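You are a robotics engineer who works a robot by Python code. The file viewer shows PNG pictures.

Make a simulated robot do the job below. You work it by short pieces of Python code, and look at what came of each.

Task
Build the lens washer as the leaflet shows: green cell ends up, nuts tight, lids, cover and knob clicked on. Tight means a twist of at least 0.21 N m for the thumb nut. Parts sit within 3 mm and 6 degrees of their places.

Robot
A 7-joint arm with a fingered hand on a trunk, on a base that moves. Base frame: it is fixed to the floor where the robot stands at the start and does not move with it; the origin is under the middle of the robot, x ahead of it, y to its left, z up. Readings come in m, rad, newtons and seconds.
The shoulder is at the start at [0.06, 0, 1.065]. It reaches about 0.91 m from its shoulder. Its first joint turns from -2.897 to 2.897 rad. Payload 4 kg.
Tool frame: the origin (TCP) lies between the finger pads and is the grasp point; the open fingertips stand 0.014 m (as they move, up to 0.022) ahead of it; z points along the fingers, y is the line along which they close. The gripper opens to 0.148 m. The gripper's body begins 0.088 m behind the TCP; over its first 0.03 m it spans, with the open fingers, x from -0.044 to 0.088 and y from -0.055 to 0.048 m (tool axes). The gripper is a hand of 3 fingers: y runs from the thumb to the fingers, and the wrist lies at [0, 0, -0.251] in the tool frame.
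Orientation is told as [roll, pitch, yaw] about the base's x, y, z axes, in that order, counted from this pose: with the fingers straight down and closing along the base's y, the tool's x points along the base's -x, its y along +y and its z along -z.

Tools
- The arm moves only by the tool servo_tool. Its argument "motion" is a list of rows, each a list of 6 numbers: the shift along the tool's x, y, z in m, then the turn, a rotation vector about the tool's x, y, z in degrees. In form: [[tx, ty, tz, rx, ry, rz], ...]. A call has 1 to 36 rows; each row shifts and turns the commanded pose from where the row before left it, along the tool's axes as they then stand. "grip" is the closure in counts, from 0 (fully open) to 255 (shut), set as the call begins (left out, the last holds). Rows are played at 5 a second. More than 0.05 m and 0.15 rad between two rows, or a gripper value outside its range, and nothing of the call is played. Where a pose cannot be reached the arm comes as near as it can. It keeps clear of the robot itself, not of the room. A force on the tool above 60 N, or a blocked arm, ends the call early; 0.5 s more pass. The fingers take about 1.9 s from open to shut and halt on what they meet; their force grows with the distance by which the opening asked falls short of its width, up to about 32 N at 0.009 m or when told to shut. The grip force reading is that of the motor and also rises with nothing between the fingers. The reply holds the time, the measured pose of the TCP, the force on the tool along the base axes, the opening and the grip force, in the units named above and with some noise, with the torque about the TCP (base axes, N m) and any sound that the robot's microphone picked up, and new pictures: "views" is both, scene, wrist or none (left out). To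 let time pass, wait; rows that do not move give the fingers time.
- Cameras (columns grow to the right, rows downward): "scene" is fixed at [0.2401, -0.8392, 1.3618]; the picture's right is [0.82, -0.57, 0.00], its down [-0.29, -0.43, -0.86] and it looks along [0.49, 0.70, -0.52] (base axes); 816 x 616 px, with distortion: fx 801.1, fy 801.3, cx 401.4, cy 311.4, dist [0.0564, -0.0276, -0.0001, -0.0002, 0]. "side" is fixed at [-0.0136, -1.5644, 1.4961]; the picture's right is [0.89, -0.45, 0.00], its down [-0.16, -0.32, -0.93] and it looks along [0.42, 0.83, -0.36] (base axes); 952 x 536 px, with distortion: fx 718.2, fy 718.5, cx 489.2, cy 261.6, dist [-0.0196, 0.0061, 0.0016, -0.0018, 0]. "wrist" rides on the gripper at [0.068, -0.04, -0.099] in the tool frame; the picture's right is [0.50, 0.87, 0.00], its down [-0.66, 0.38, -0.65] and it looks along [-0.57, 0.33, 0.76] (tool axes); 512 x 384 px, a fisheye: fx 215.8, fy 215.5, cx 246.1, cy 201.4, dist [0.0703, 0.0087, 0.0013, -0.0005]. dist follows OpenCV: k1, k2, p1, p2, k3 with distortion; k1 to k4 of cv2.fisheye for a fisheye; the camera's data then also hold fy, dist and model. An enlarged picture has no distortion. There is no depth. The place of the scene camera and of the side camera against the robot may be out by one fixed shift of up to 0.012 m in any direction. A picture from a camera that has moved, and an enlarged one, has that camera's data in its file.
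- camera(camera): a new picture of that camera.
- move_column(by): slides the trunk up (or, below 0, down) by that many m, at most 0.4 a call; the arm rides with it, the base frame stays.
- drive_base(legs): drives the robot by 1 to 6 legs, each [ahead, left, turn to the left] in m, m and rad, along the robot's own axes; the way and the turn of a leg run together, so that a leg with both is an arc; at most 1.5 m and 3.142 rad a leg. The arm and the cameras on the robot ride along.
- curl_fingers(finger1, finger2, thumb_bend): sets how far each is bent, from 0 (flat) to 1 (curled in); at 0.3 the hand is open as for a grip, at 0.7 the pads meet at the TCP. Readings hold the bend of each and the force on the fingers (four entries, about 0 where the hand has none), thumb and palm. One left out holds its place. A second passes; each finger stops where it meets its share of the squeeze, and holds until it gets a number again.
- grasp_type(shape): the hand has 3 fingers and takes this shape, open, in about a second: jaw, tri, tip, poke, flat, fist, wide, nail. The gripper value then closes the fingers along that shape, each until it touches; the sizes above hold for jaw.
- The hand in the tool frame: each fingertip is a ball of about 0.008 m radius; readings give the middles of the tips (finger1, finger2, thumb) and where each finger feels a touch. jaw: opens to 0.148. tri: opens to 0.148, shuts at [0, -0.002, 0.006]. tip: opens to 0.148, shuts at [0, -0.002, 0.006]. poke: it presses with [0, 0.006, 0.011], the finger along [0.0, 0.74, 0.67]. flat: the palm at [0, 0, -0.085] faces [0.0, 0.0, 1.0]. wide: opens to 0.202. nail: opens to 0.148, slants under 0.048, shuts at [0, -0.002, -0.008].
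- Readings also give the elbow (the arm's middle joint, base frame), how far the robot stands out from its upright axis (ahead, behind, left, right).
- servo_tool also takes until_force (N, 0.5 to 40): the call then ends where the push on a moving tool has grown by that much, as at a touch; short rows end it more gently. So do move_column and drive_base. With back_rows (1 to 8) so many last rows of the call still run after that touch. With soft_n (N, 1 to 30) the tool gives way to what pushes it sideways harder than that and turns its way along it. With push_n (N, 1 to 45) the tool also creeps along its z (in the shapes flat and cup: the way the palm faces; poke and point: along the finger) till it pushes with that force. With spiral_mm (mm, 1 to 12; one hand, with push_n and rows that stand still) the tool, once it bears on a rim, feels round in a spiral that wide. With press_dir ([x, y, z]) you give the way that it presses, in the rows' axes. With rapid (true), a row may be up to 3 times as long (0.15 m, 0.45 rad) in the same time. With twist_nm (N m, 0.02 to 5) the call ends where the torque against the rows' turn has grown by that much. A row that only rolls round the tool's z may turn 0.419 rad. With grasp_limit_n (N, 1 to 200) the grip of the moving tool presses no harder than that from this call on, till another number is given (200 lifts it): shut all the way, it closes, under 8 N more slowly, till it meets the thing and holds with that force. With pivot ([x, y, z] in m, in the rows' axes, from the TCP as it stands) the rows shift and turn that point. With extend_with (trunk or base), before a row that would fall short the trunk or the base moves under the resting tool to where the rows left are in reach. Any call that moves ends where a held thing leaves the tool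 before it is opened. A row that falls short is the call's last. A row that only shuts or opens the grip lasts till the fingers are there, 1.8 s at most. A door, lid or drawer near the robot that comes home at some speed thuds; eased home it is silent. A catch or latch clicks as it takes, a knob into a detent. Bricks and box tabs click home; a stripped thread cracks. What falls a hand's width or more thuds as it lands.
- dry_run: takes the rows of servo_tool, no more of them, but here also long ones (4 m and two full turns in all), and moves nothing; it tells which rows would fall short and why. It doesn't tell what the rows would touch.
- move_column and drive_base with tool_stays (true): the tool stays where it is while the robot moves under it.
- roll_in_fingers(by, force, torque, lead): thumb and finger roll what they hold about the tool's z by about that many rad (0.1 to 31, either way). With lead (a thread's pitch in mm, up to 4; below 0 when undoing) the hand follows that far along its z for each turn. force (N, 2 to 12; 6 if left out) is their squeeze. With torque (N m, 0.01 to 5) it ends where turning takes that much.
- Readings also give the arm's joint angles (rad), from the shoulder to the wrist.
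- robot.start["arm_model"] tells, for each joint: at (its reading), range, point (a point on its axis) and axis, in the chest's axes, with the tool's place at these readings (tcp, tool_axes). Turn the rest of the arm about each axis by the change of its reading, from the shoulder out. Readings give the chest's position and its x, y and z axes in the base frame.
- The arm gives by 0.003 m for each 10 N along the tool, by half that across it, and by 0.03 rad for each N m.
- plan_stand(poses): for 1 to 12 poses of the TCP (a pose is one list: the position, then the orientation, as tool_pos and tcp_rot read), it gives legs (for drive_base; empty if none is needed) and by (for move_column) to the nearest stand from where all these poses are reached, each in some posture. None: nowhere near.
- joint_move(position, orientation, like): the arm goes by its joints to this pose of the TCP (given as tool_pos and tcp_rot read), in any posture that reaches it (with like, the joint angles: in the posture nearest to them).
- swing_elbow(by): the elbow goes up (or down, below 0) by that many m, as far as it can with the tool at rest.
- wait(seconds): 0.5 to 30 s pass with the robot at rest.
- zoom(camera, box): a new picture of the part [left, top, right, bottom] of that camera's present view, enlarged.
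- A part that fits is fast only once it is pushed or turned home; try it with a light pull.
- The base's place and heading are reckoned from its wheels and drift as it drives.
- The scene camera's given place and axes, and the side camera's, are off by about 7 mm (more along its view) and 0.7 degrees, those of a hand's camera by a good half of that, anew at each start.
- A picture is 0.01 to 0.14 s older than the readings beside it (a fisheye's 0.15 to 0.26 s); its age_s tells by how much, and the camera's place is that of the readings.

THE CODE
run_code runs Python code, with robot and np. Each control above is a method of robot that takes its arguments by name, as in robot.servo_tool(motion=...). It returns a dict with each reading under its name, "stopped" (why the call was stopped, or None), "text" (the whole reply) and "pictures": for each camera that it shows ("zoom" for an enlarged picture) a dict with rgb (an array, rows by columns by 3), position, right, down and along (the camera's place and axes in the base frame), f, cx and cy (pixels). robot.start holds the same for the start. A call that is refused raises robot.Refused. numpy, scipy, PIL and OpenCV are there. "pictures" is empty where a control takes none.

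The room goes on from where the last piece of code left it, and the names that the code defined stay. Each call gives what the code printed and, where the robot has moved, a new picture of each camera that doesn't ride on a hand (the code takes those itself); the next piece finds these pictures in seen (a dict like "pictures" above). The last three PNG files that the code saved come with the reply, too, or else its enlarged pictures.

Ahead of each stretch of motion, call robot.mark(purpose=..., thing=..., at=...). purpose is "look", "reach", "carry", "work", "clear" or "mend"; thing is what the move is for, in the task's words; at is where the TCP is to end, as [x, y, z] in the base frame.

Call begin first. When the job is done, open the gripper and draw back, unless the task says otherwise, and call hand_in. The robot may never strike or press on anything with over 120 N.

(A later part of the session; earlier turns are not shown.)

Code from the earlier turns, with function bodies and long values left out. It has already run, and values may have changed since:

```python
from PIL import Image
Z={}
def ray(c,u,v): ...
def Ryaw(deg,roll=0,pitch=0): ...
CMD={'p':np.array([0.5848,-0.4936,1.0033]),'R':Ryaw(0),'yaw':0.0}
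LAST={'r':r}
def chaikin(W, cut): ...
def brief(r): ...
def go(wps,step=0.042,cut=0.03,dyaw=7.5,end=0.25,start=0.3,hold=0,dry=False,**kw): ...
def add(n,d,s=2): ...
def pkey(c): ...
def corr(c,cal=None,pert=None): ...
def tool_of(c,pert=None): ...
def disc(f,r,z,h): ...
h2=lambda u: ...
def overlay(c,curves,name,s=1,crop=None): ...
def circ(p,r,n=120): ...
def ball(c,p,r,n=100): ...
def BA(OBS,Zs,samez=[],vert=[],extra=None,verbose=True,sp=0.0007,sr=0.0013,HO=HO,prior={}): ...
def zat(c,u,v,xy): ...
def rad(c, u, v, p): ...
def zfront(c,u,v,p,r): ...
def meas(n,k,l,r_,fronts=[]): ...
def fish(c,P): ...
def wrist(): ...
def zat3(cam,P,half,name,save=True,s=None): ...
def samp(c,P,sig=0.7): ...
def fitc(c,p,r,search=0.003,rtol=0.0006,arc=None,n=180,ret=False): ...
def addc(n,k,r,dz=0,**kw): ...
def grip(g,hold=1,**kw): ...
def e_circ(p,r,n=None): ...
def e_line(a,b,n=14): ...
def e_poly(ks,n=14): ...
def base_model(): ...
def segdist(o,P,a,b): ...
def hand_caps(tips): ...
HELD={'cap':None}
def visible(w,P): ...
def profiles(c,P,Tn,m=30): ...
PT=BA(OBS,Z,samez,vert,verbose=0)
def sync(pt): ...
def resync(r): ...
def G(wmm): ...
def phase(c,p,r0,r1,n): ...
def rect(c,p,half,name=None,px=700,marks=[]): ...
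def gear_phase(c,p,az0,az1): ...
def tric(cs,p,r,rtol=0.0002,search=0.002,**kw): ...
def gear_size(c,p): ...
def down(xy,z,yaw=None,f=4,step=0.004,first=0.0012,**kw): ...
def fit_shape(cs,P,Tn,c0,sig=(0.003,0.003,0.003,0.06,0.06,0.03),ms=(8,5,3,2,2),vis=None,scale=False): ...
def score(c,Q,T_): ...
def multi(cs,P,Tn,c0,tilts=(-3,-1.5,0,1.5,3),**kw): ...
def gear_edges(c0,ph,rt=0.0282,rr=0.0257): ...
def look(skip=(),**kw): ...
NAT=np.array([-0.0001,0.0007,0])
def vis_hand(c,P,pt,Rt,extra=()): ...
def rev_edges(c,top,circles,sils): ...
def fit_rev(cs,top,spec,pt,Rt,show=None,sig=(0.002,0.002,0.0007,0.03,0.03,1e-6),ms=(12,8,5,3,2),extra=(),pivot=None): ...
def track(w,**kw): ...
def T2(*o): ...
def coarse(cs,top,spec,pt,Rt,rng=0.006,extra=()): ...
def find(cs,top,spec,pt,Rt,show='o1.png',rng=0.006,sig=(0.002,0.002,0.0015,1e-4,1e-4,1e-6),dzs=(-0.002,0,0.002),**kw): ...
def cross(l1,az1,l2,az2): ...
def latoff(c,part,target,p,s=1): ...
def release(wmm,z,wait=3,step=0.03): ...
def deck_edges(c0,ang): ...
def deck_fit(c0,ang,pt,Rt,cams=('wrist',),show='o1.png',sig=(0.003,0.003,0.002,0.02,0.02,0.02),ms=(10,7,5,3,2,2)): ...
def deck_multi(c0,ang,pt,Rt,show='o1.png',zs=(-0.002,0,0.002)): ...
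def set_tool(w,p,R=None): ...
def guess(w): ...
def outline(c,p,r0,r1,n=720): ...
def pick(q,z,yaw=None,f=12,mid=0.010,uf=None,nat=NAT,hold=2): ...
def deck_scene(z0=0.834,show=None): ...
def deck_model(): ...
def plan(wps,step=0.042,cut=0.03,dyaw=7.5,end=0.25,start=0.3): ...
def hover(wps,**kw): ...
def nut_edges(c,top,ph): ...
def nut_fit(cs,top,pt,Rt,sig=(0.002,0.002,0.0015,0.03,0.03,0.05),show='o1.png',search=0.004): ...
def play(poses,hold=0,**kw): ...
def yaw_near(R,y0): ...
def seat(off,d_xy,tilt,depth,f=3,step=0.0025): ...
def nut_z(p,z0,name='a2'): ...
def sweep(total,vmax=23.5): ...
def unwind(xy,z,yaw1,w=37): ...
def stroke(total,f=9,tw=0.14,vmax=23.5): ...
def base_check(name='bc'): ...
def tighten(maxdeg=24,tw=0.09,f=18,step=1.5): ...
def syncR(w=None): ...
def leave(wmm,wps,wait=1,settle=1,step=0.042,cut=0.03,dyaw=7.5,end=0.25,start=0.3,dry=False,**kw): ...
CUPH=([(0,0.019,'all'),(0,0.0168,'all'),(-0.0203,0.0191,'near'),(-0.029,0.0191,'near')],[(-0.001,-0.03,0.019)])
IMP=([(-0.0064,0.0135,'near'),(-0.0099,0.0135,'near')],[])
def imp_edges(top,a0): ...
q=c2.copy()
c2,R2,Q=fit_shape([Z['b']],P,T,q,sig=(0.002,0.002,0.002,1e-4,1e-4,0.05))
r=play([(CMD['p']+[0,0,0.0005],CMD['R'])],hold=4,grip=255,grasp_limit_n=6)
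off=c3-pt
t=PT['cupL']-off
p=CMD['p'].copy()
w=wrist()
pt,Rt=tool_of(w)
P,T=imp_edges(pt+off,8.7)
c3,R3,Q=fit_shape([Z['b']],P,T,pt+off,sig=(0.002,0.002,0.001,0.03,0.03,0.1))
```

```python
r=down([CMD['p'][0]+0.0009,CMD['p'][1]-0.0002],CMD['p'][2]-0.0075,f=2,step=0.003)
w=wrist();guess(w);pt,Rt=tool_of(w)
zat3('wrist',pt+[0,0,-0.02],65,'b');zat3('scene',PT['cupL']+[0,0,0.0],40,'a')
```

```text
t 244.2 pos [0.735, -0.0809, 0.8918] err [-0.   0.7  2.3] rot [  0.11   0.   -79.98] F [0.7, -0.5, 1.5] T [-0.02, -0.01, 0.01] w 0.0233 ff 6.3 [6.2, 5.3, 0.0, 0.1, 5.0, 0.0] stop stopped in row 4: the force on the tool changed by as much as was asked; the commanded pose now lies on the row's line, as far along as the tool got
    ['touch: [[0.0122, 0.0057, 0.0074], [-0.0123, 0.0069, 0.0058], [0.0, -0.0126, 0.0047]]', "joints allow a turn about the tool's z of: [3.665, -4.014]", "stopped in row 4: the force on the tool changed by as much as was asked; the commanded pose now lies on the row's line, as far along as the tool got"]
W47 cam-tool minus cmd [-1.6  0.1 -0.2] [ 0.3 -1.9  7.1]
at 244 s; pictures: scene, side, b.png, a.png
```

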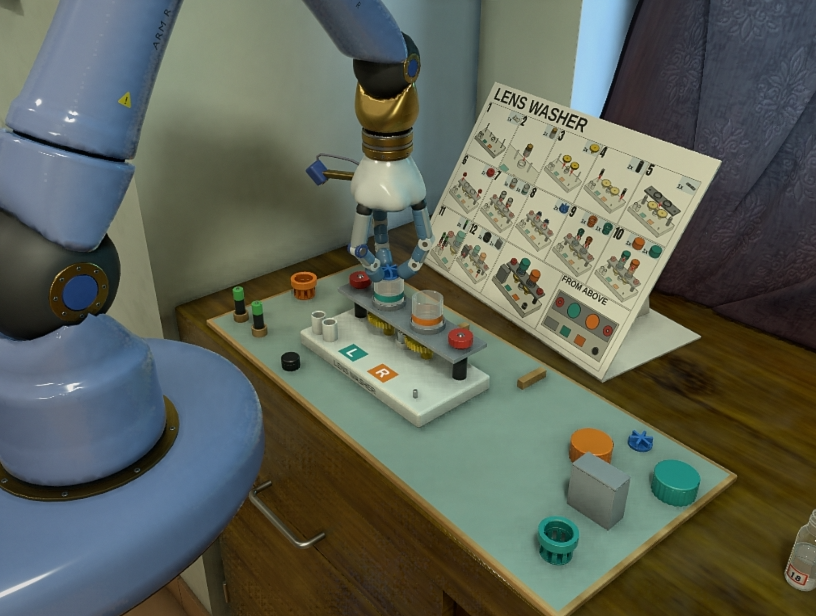

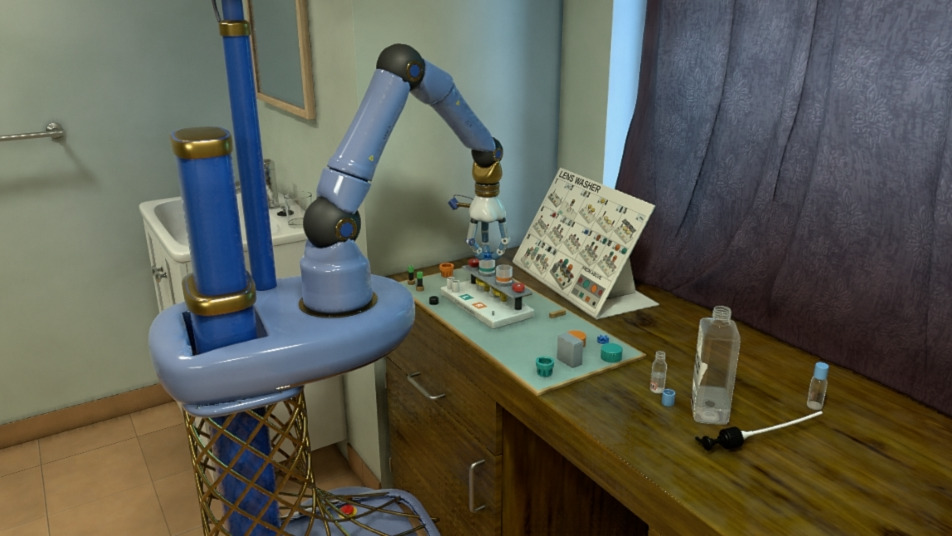

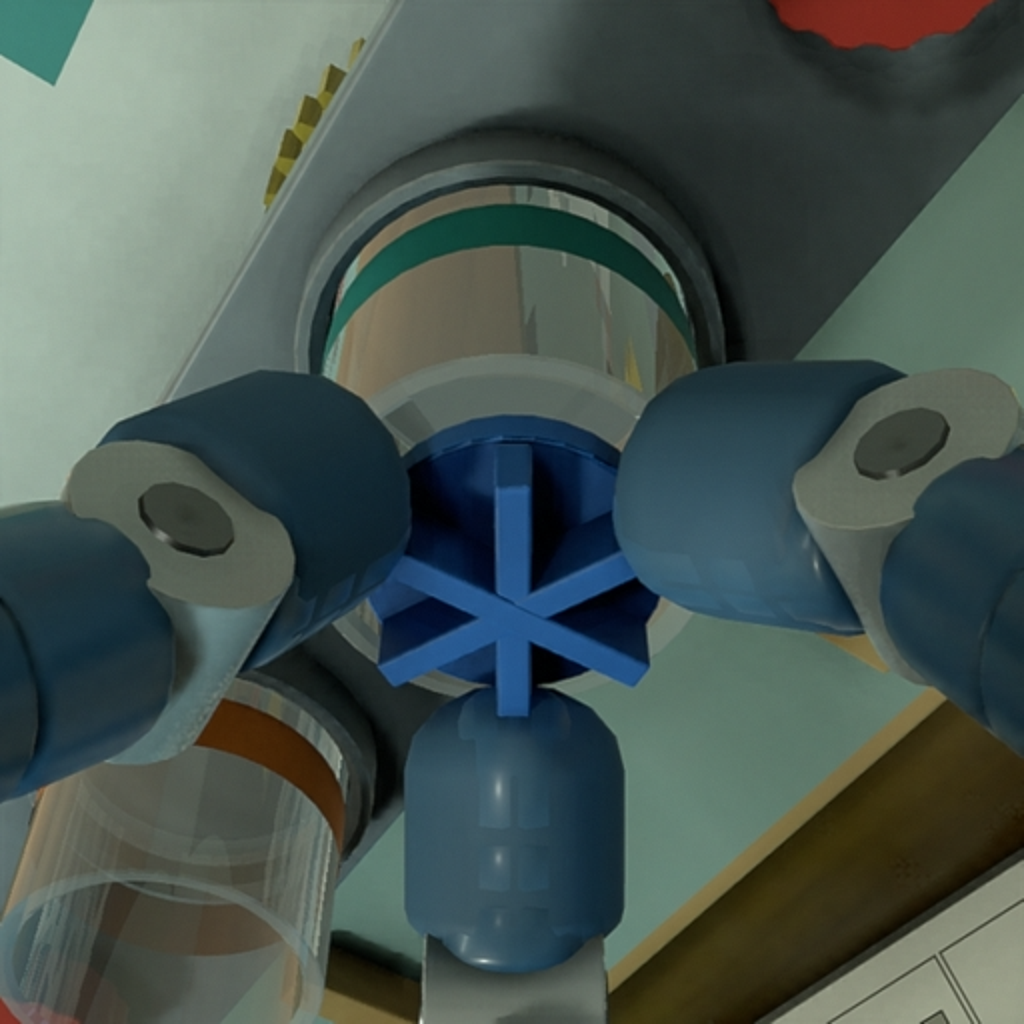

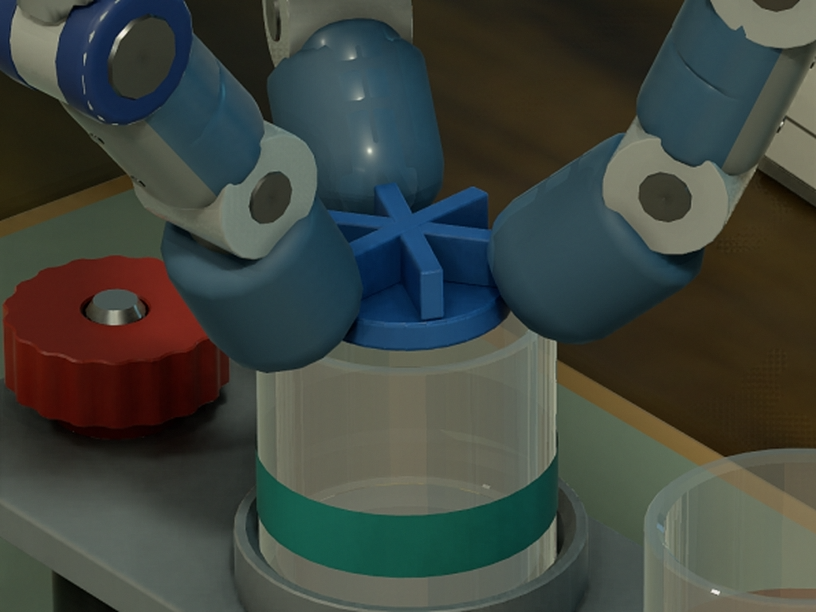

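```python
sync([0.7342,-0.0813,0.8925])
robot.mark(purpose='clear',thing='impeller',at=[0.7342,-0.0813,0.8932])
r=play([(CMD['p']+[0,0,0.0005],CMD['R'])],hold=2,grip=G(37));HELD['cap']=None
w=wrist();track(w);pt,Rt=tool_of(w)
zat3('wrist',PT['cupL']+[0,0,-0.015],60,'b');zat3('scene',PT['cupL']+[0,0,-0.018],35,'a')
```

```text
t 245.8 pos [0.7343, -0.0817, 0.8916] err [ 0.1 -0.4 -1.4] rot [  0.11   0.   -79.98] F [0.4, -0.6, -0.2] T [-0.03, 0.01, -0.02] w 0.0372 ff 0.0 [0.1, 0.1, 0.0, 0.0, 0.0, 0.0] stop None
    ['mean force: [-0.11, 0.0, -0.25]', "joints allow a turn about the tool's z of: [3.665, -4.014]"]
W48 cam-tool minus cmd [-0.9 -0.4 -0.5] [ 2.  -2.8  7.5]
track ['R 32/44', 'L 55/56', 'well1 43/48', 'well2 45/48', 'endL 14/16', 'efL 16/16', 'ebL 13/15', 'efR 0/9', 'ebR 8/10'] 
   tool [ 0.7335 -0.0823  0.8928] minus cmd [-0.72 -1.03 -0.25] rot [ 1.  -0.9  2.1] pert [ 0.1 -0.6  0.2 -0.8  0.1  1.2]
at 246 s; pictures: scene, side, b.png, a.png
```

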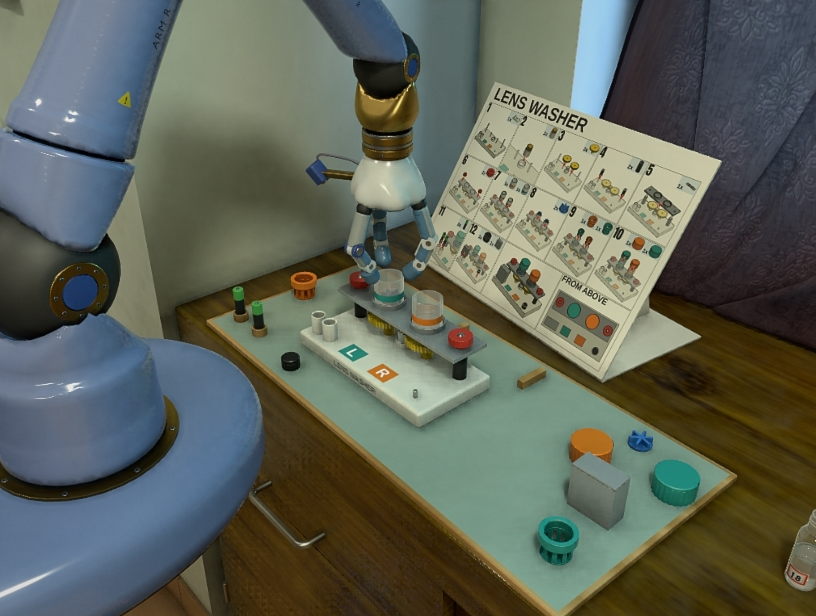

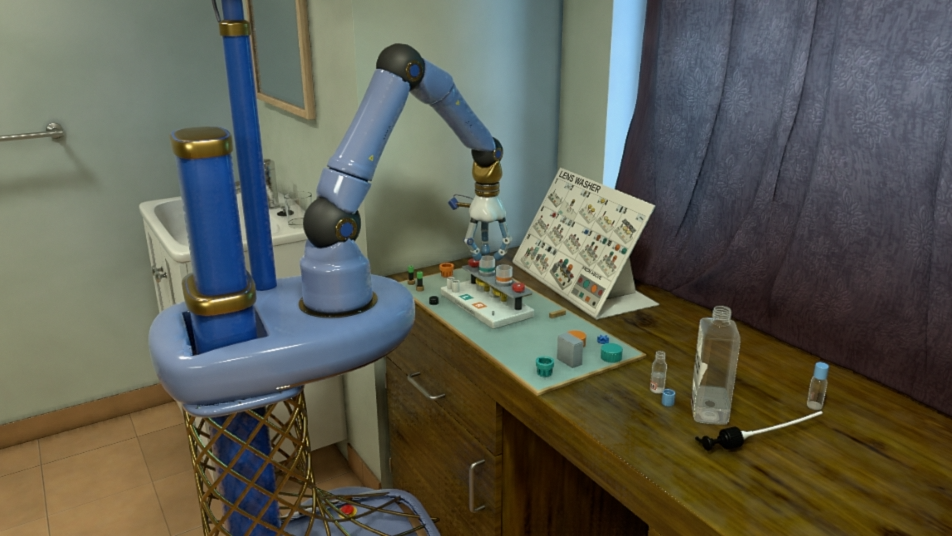

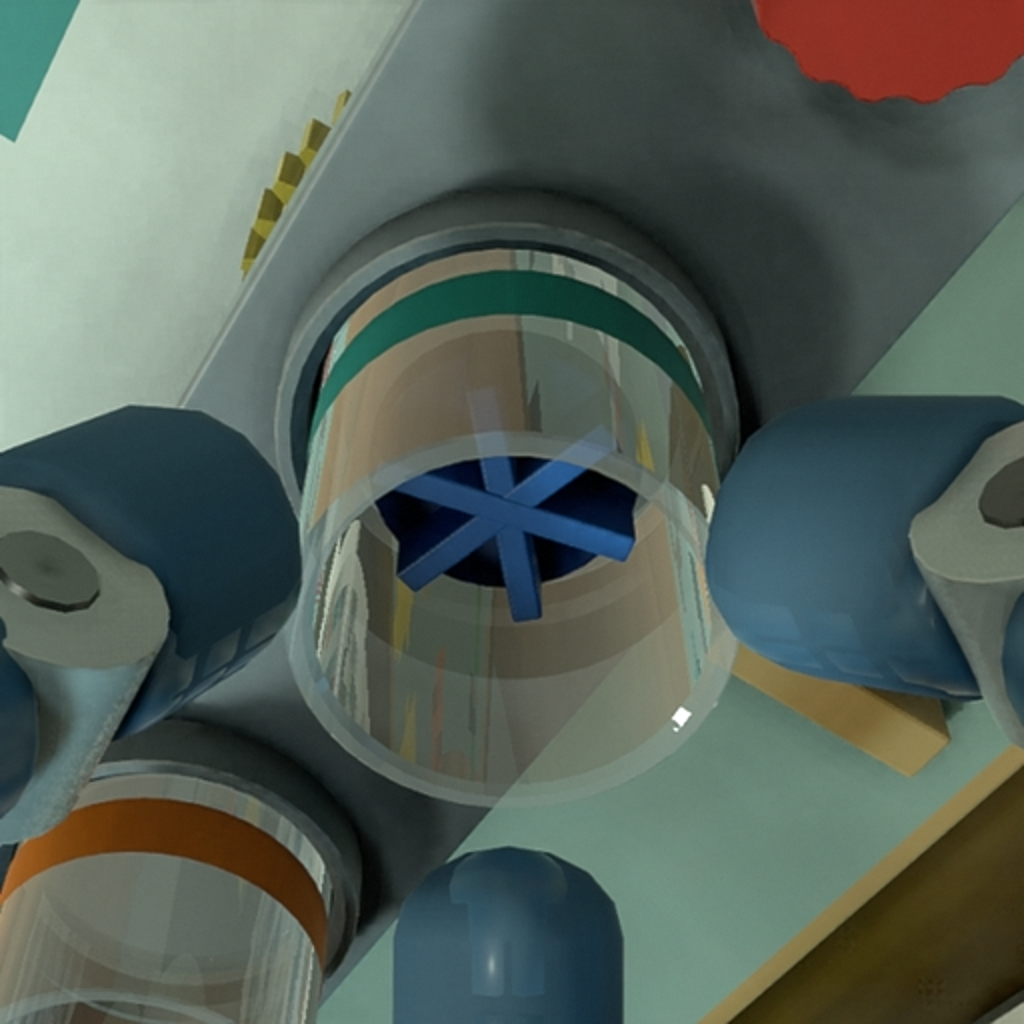

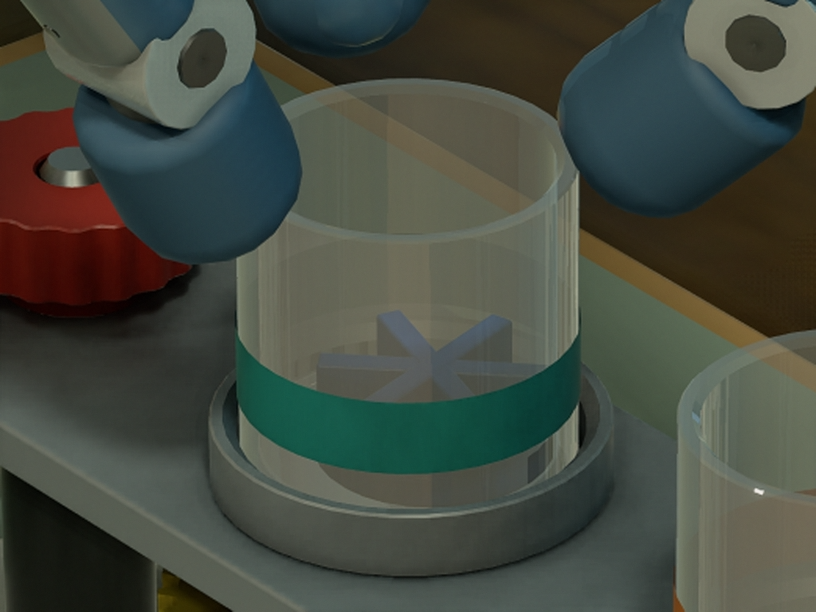

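```python
cc,Rg=find([Z['b'],Z['a']],PT['cupL'],CUPH,pt,Rt,dzs=(0,),show='o2.png')
cw,Rg=find([Z['b']],PT['cupL'],CUPH,pt,Rt,dzs=(0,),show=None,sig=(0.002,0.002,0.0002,1e-4,1e-4,1e-6))
x=cross([(Z['b'],h2(509),h2(513)),(Z['a'],433,366)]) if False else None
o1,d1=ray(Z['b'],h2(509),h2(513));o2,d2=ray(Z['a'],433,366)
A=np.c_[d1,-d2];s=np.linalg.lstsq(A,o2-o1,rcond=None)[0];print(o1+s[0]*d1,o2+s[1]*d2)
top=o1+s[0]*d1
P,T=imp_edges(top,17);c3,R3,Q=fit_shape([Z['b'],Z['a']],P,T,top,sig=(0.002,0.002,0.002,0.03,0.03,0.1));print(c3,(c3-cc)*1000,(c3-PT['rgL'])*1000)
overlay(Z['a'],[(Q,(255,0,0))],'a.png',1);overlay(Z['b'],[(Q,(255,0,0))],'b.png',2)
```

```text
dz 0 [-0.07 -0.38  0.59] score 0.977
   shape: shift [-0.01  0.01  0.03] rot deg [-0.  0.  0.] scale -0.0000 inl 0.65
   found [ 0.7338 -0.0818  0.8744] vs start [-0.08 -0.37  0.62] vs tool [  0.34   0.56 -18.33]
     dz 0 [ 0.16 -0.55  0.2 ] score 0.590
   shape: shift [-0.03  0.05  0.12] rot deg [0. 0. 0.] scale 0.0000 inl 0.80
   found [ 0.734  -0.0819  0.8741] vs start [ 0.12 -0.5   0.33] vs tool [  0.54   0.43 -18.63]
[ 0.7361 -0.0846  0.8491] [ 0.7354 -0.0844  0.8488]
   shape: shift [-0.71 -0.09  0.02] rot deg [0.15 0.02 3.54] scale -0.0000 inl 0.76
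[ 0.7354 -0.0847  0.8492] [  1.5387  -2.8931 -25.2644] [ 1.4631 -3.0766  7.7487]
at 246 s; pictures: o2.png, a.png, b.png
```

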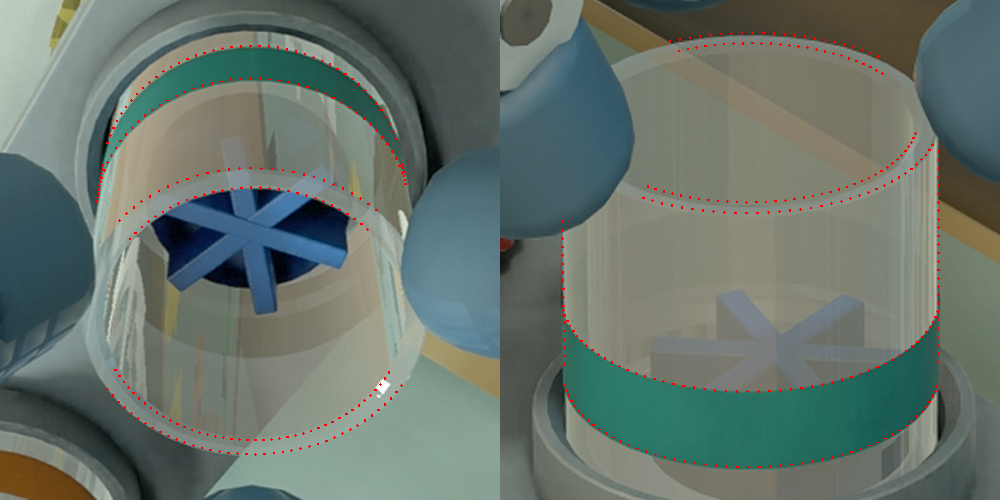

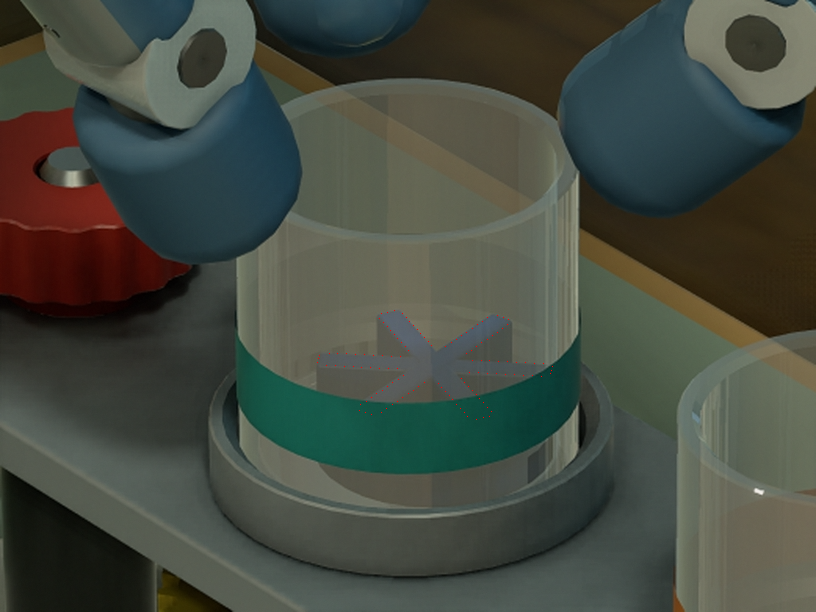

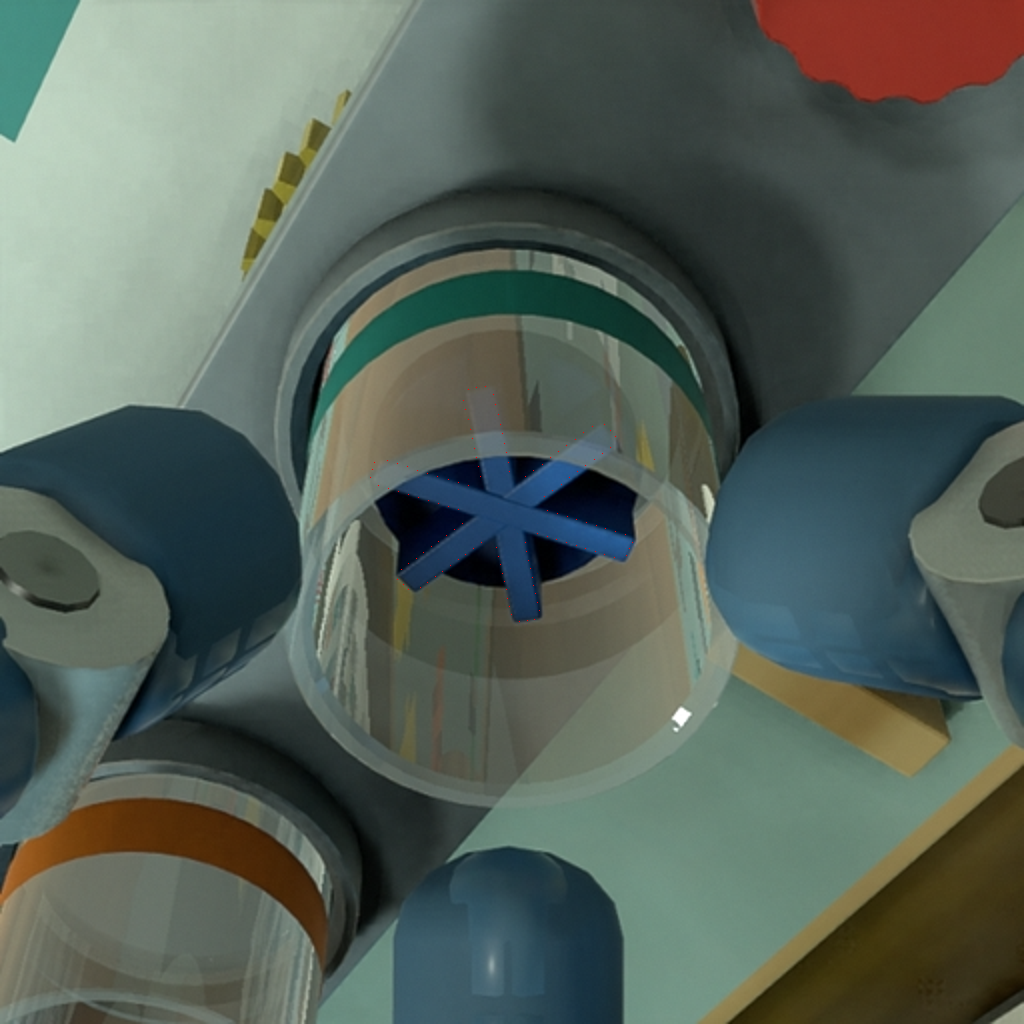

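```python
zat3('wrist',c3,36,'b2');zat3('scene',c3+[0,0,0.001],20,'a2',save=False)
a=Z['a2']['rgb'].astype(float);a=np.clip((a-np.array([85,85,70]))*5+110,0,255).astype(np.uint8);Image.fromarray(a).save('a2.png')
zat3('side',c3,16,'s2',save=False);a=Z['s2']['rgb'].astype(float);m=a[200:330,400:550].mean((0,1));a=np.clip((a-m)*3+128,0,255).astype(np.uint8);Image.fromarray(a).save('s2.png')
```

```text
at 246 s; pictures: b2.png, a2.png, s2.png
```

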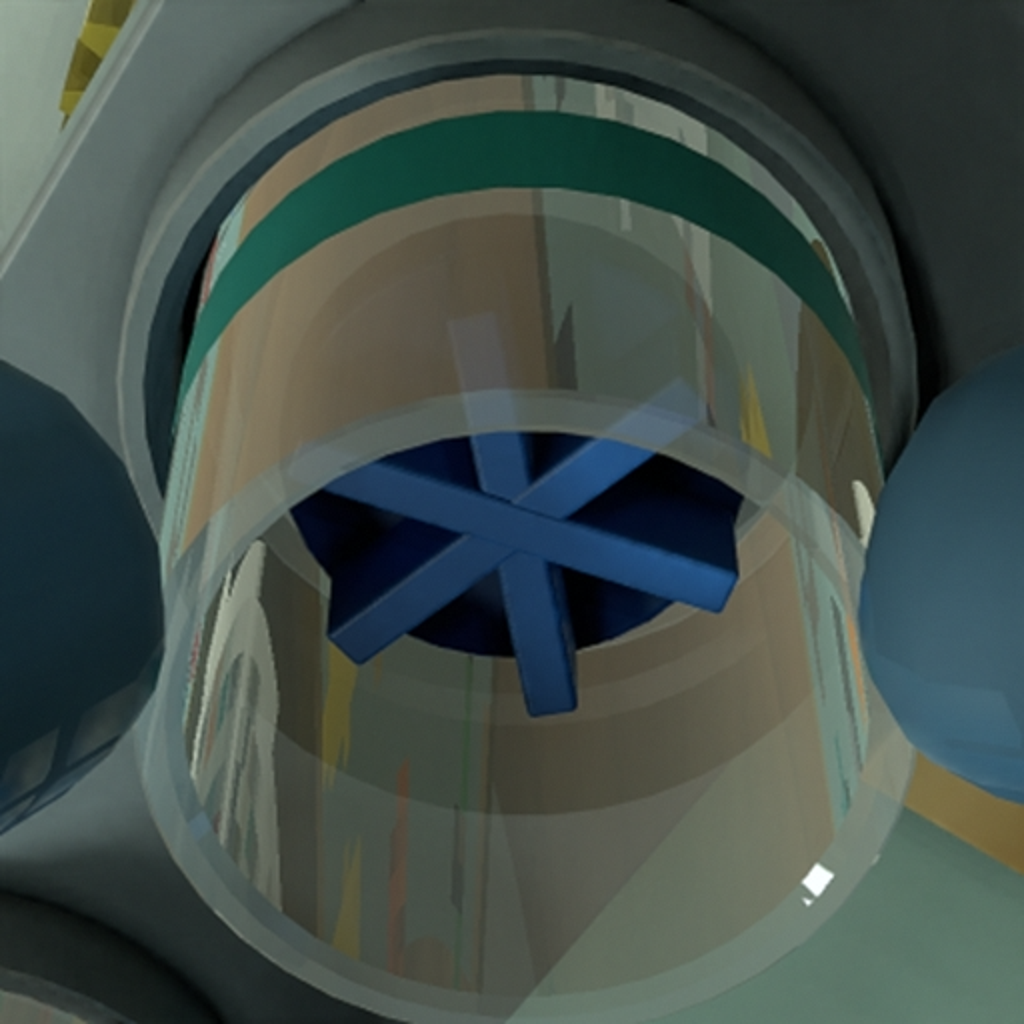

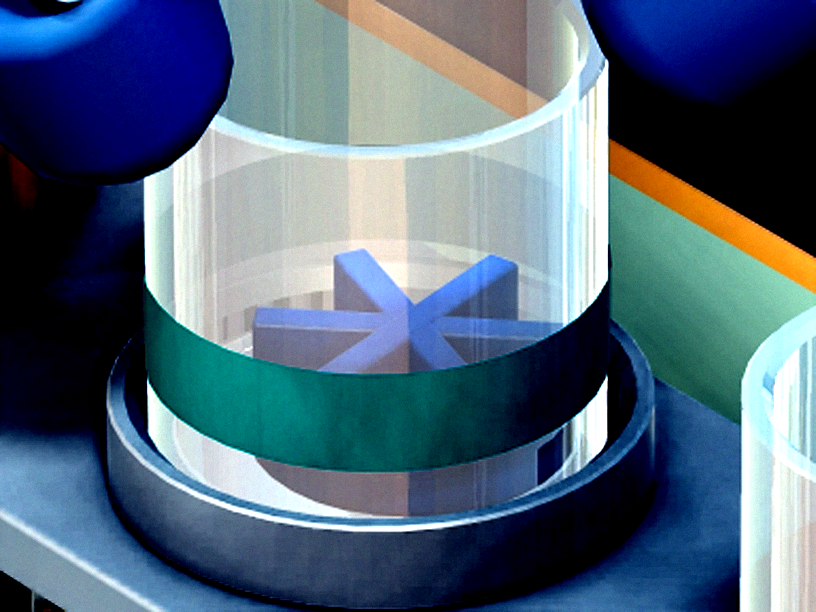

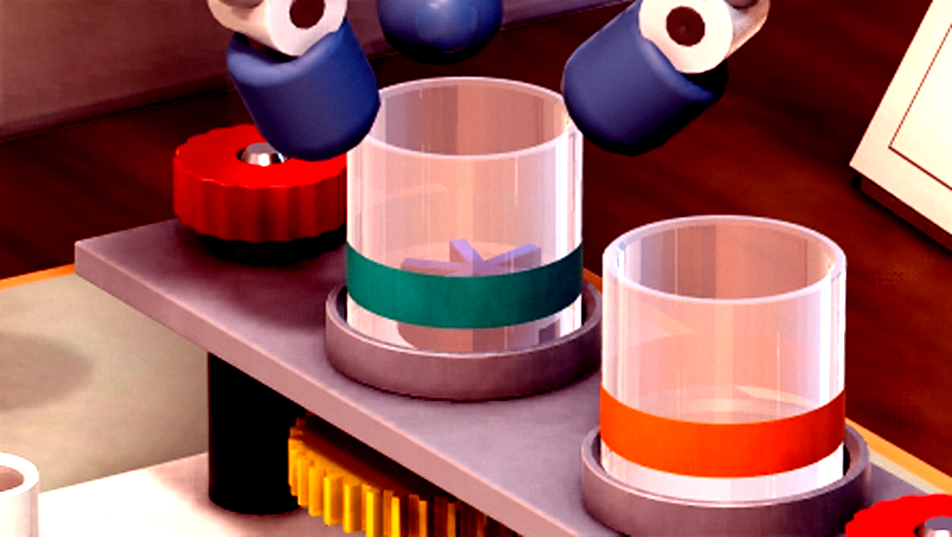

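```python
PT['cupL']=np.array([0.7338,-0.0818,0.8741]);PT['iL']=PT['cupL']+[0.0014,-0.0029,-0.025]
p=CMD['p'].copy();q=PT['imp2']
robot.mark(purpose='reach',thing='impeller',at=[q[0],q[1],0.786])
hover([[p[0],p[1],0.918,-80.4],[0.80,-0.27,0.915,-72],[q[0],q[1],0.87,-68.3],[q[0],q[1],0.807,-68.3]])
w=wrist();guess(w);pt,Rt=tool_of(w)
zat3('wrist',q-[0,0,0.004],50,'b');zat3('scene',q+[0,0,0.01],55,'a')
c_,Rg=find([Z['b']],q,IMP,pt,Rt,dzs=(0,),sig=(0.002,0.002,0.0003,1e-4,1e-4,1e-6),show=None)
P,T=imp_edges(c_,22);c2,R2,Q=fit_shape([Z['b']],P,T,c_,sig=(0.002,0.002,0.001,1e-4,1e-4,0.05));overlay(Z['b'],[(Q,(255,0,0))],'b.png',2);print((c2-pt)*1000)
```

```text
t 249.5 pos [0.8593, -0.407, 0.8081] err [2.  0.9 1.1] rot [  0.17   0.   -68.35] F [0.3, 0.6, 0.5] T [-0.01, 0.01, 0.01] w 0.0372 ff 0.1 [0.0, 0.1, 0.0, 0.0, 0.0, 0.0] stop None
    ["joints allow a turn about the tool's z of: [4.363, -2.793]"]
W49 cam-tool minus cmd [-0.4  0.2  0.2] [ 1.7 -2.1  0.4]
     dz 0 [-0.19  0.64  0.04] score 0.477
   shape: shift [-0.02  0.01  0.04] rot deg [ 0.  0. -0.] scale 0.0000 inl 0.90
   found [ 0.8571 -0.4072  0.7769] vs start [-0.21  0.65  0.09] vs tool [ -1.02   0.12 -31.99]
   shape: shift [0.05 0.02 0.6 ] rot deg [-0.   -0.   -0.08] scale 0.0000 inl 0.97
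[ -0.9643   0.1327 -31.3811]
at 250 s; pictures: scene, side, a.png, b.png
```

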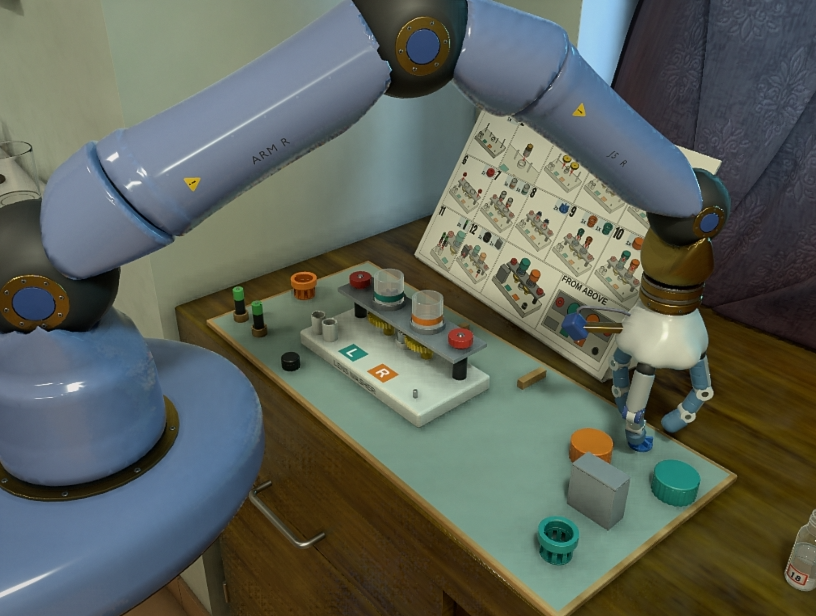

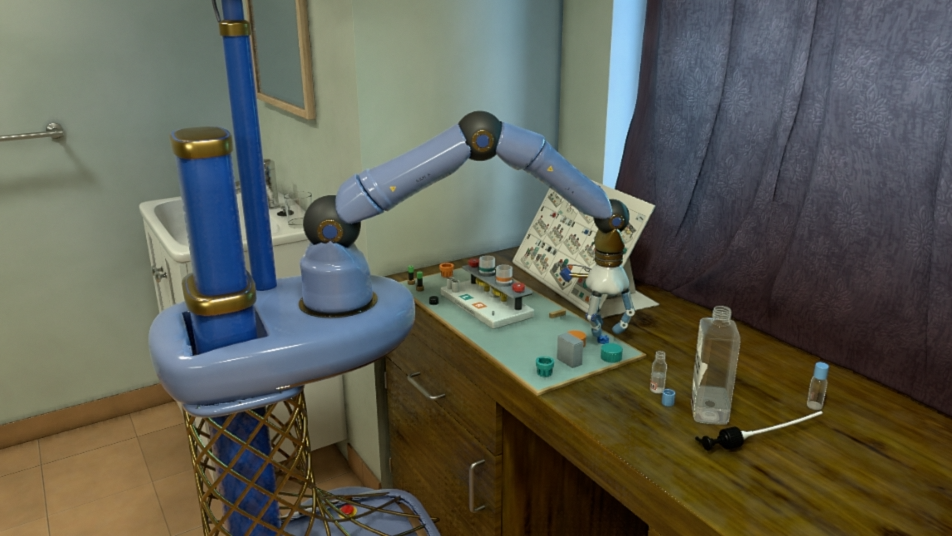

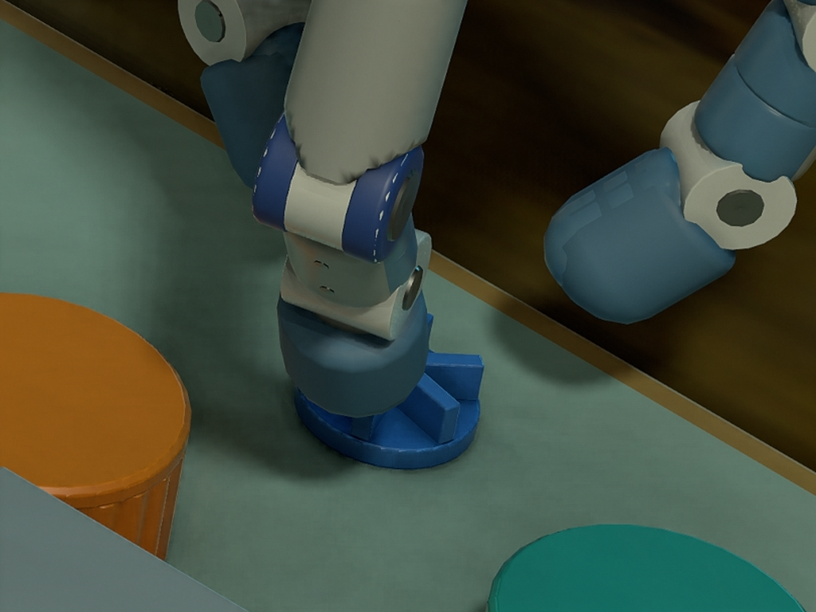

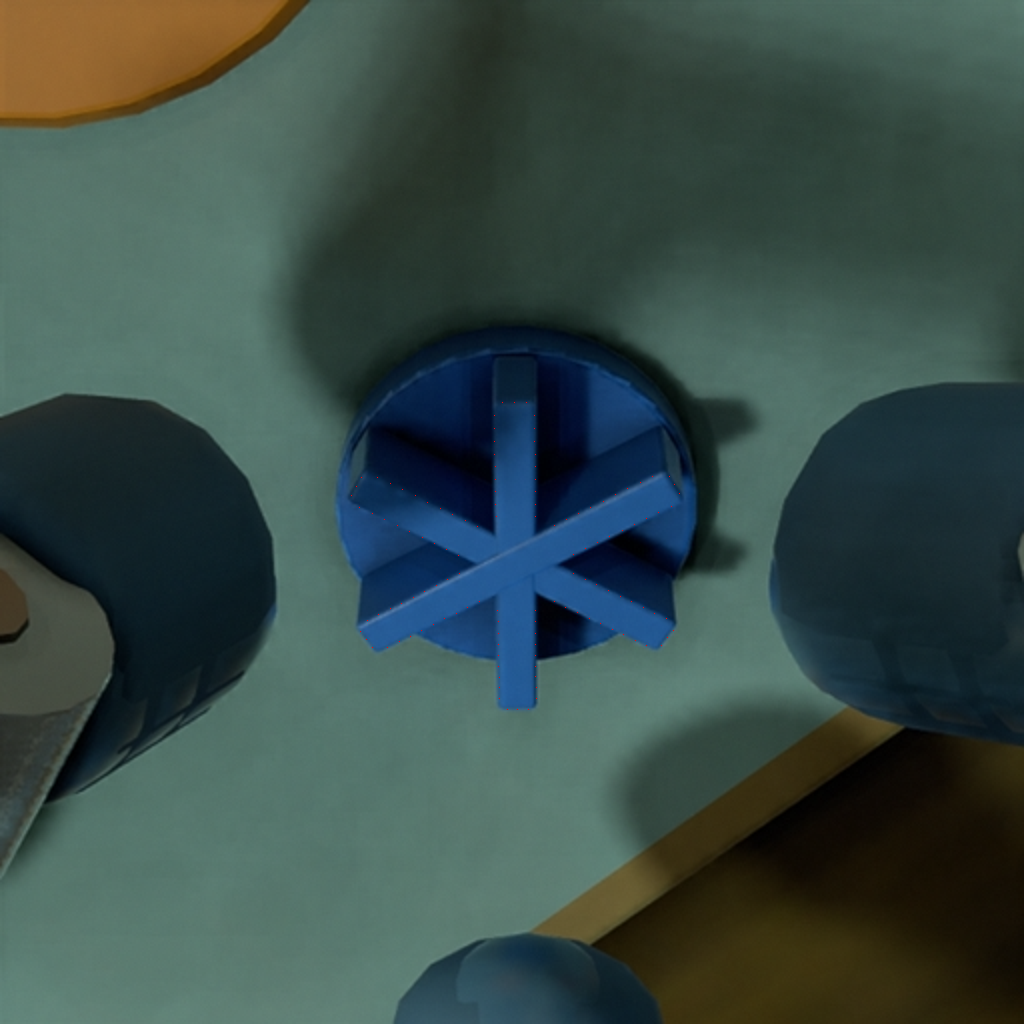

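```python
q=c2.copy();sync(q-(c2-pt));t=q-Ryaw(CMD['yaw'])@np.array([0,0.0002,0])
t[:2]=CMD['p'][:2]+0.8*(t[:2]-CMD['p'][:2])
r=go([[t[0],t[1],CMD['p'][2]-0.006,-68.3],[t[0],t[1],q[2]+0.0078,-68.3]],step=0.004,cut=0.003,end=0.5,start=0.8,until_force=2)
if r['stopped']:
    CMD['p'][2]=r['tool_pos'][2]+0.001
    r=play([(CMD['p']+[0,0,0.0005],CMD['R'])],hold=4,grip=255,grasp_limit_n=5)
else: r=grip(255,hold=2,grasp_limit_n=5)
print(r['fingertips'])
w=wrist();guess(w);pt,Rt=tool_of(w)
zat3('wrist',q-[0,0,0.004],55,'b')
P,T=imp_edges(c2,22);c3,R3,Q=fit_shape([Z['b']],P,T,c2,sig=(0.002,0.002,0.002,0.03,0.03,0.1));print((c3-pt)*1000,pt)
```

```text
t 251.3 pos [0.8586, -0.407, 0.7842] err [ 1.4  0.3 -1.1] rot [  0.17  -0.11 -68.35] F [0.1, -0.1, 0.9] T [0.0, -0.01, 0.0] w 0.0372 ff 0.0 [0.7, 0.0, 0.0, 0.0, 0.1, 0.0] stop None
    ['touch: [[0.0228, 0.0118, 0.015], -, -]', "joints allow a turn about the tool's z of: [4.363, -2.793]"]
t 252.7 pos [0.8585, -0.4071, 0.784] err [ 1.3  0.2 -1.3] rot [  0.17   0.   -68.35] F [0.3, 0.1, 0.5] T [0.03, -0.02, -0.01] w 0.0232 ff 5.0 [4.9, 4.9, 0.1, 0.1, 4.3, 0.0] stop None
    ['mean force: [-0.05, 0.92, 1.45]', 'touch: [[0.0119, 0.006, 0.0066], [-0.0111, 0.0057, 0.0069], [0.0007, -0.014, 0.0054]]', "joints allow a turn about the tool's z of: [4.363, -2.793]"]
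   tips r [19.1 18.5 19.3] z [6.4 6.1 3.7] centre [ 0.33 -0.33] dia 21.9
[[0.0169, 0.0089, 0.0064], [-0.0163, 0.0088, 0.0061], [0.0003, -0.0193, 0.0037]]
W50 cam-tool minus cmd [ 0.1 -0.5 -0.1] [ 0.1 -4.8  1.2]
   shape: shift [0.19 0.37 0.87] rot deg [-0.35  0.5  -0.57] scale 0.0000 inl 0.90
[-0.5755  0.6048 -7.4379] [ 0.8579 -0.4074  0.7858]
at 253 s; pictures: scene, side, b.png
```

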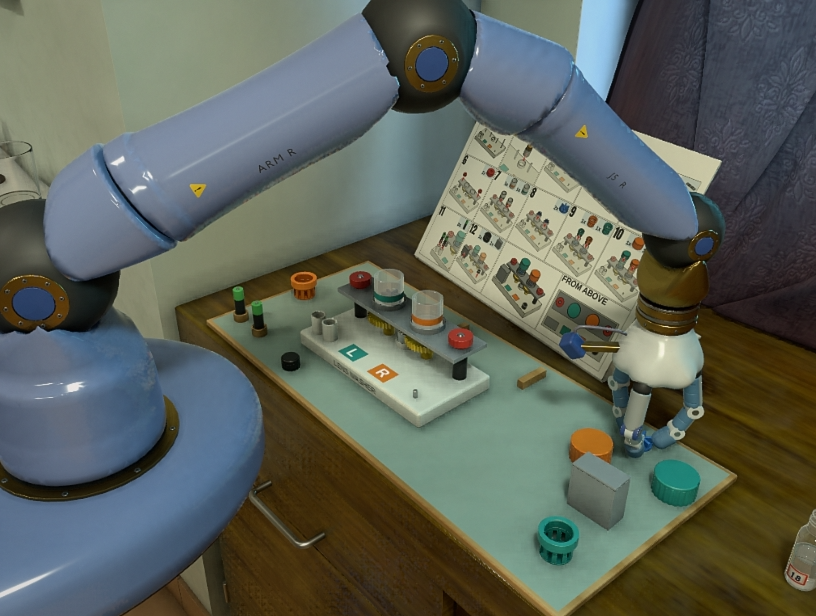

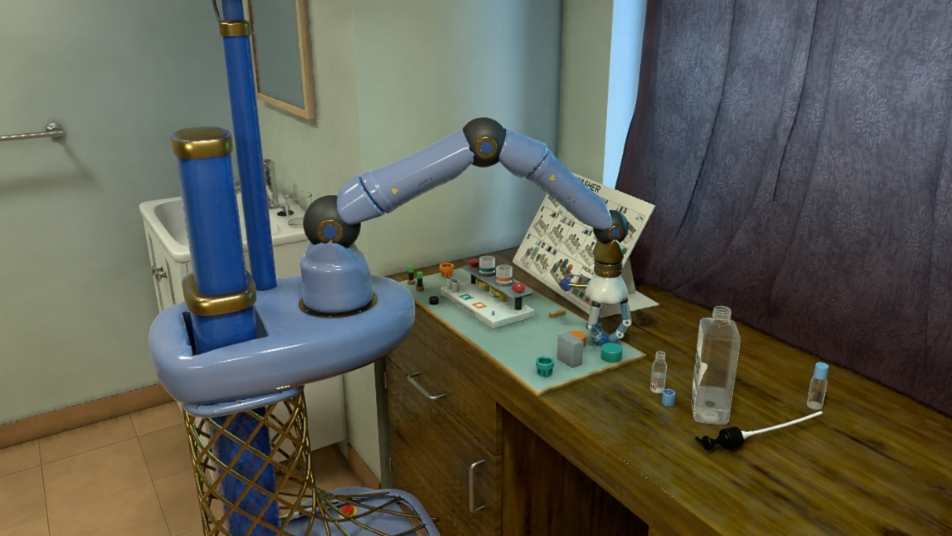

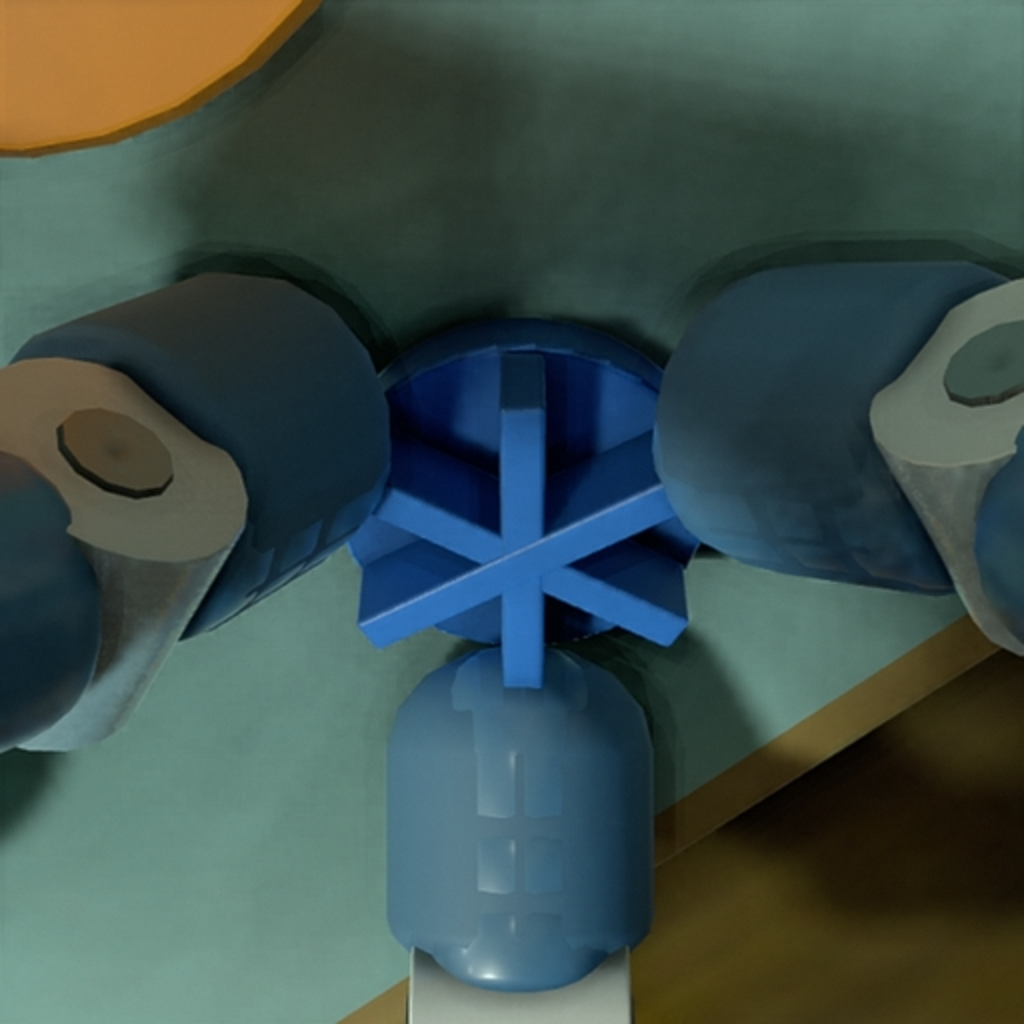

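```python
offt=CMD['R'].T@(c3-pt);off=Ryaw(-85)@offt;HELD['cap']=(np.array([0,0,0.008]),np.array([0,0,0.018]),0.016)
t=PT['cupR']-off;sync([0.8577,-0.4073,0.7853]);p=CMD['p'].copy()
robot.mark(purpose='carry',thing='impeller',at=[t[0],t[1],0.893])
hover([[p[0],p[1],0.88,-68.3],[p[0]-0.05,p[1]+0.11,0.918,-77],[t[0],t[1],0.918,-85],[t[0],t[1],0.897,-85]],start=0.2)
w=wrist();track(w);pt,Rt=tool_of(w)
print(LAST['r']['fingertips'])
zat3('wrist',pt+[0,0,-0.02],65,'b');zat3('scene',PT['cupR']+[0,0,0.0],40,'a')
P,T=imp_edges(pt+off,21.4-16.7);c3,R3,Q=fit_shape([Z['b']],P,T,pt+off,sig=(0.002,0.002,0.001,0.03,0.03,0.1));print((c3-pt)*1000,pt,(c3-PT['cupR'])*1000)
print(fitc(Z['b'],PT['cupR'],0.019,0.003,0.0002))
```

```text
t 256.1 pos [0.7399, -0.1563, 0.8951] err [-2.5 -0.2 -1.9] rot [  0.34   0.   -84.63] F [-0.1, -0.6, -0.1] T [0.0, 0.02, -0.02] w 0.0231 ff 4.6 [3.9, 4.0, 0.0, 0.0, 4.1, 0.0] stop None
    ['touch: [[0.0118, 0.0062, 0.006], [-0.0111, 0.0052, 0.0061], [0.0005, -0.0131, 0.0052]]', "joints allow a turn about the tool's z of: [3.84, -4.014]"]
W51 cam-tool minus cmd [-3.6  0.5 -1.2] [ 0.1 -6.1  8.8]
track ['R 49/56', 'L 55/56', 'pin 9/16', 'efL 0/6', 'ebL 0/16', 'endR 3/10'] 
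   tool [ 0.7402 -0.1562  0.8959] minus cmd [-2.21 -0.03 -1.12] rot [-0.4 -0.7  2.1] pert [ 1.4 -0.5  0.1  0.   0.  -0.9]
[[0.0169, 0.0089, 0.0064], [-0.0163, 0.0088, 0.0061], [0.0003, -0.0193, 0.0037]]
   shape: shift [-0.28  0.42  0.29] rot deg [-0.88  1.24  1.19] scale 0.0000 inl 0.95
[-0.661   1.1607 -7.1507] [ 0.7402 -0.1562  0.8959] [-2.491   0.3863 14.7291]
(array([ 0.7416, -0.1554,  0.874 ]), np.float64(0.018895091287217874), np.float64(0.5666666666666667))
at 256 s; pictures: scene, side, b.png, a.png
```

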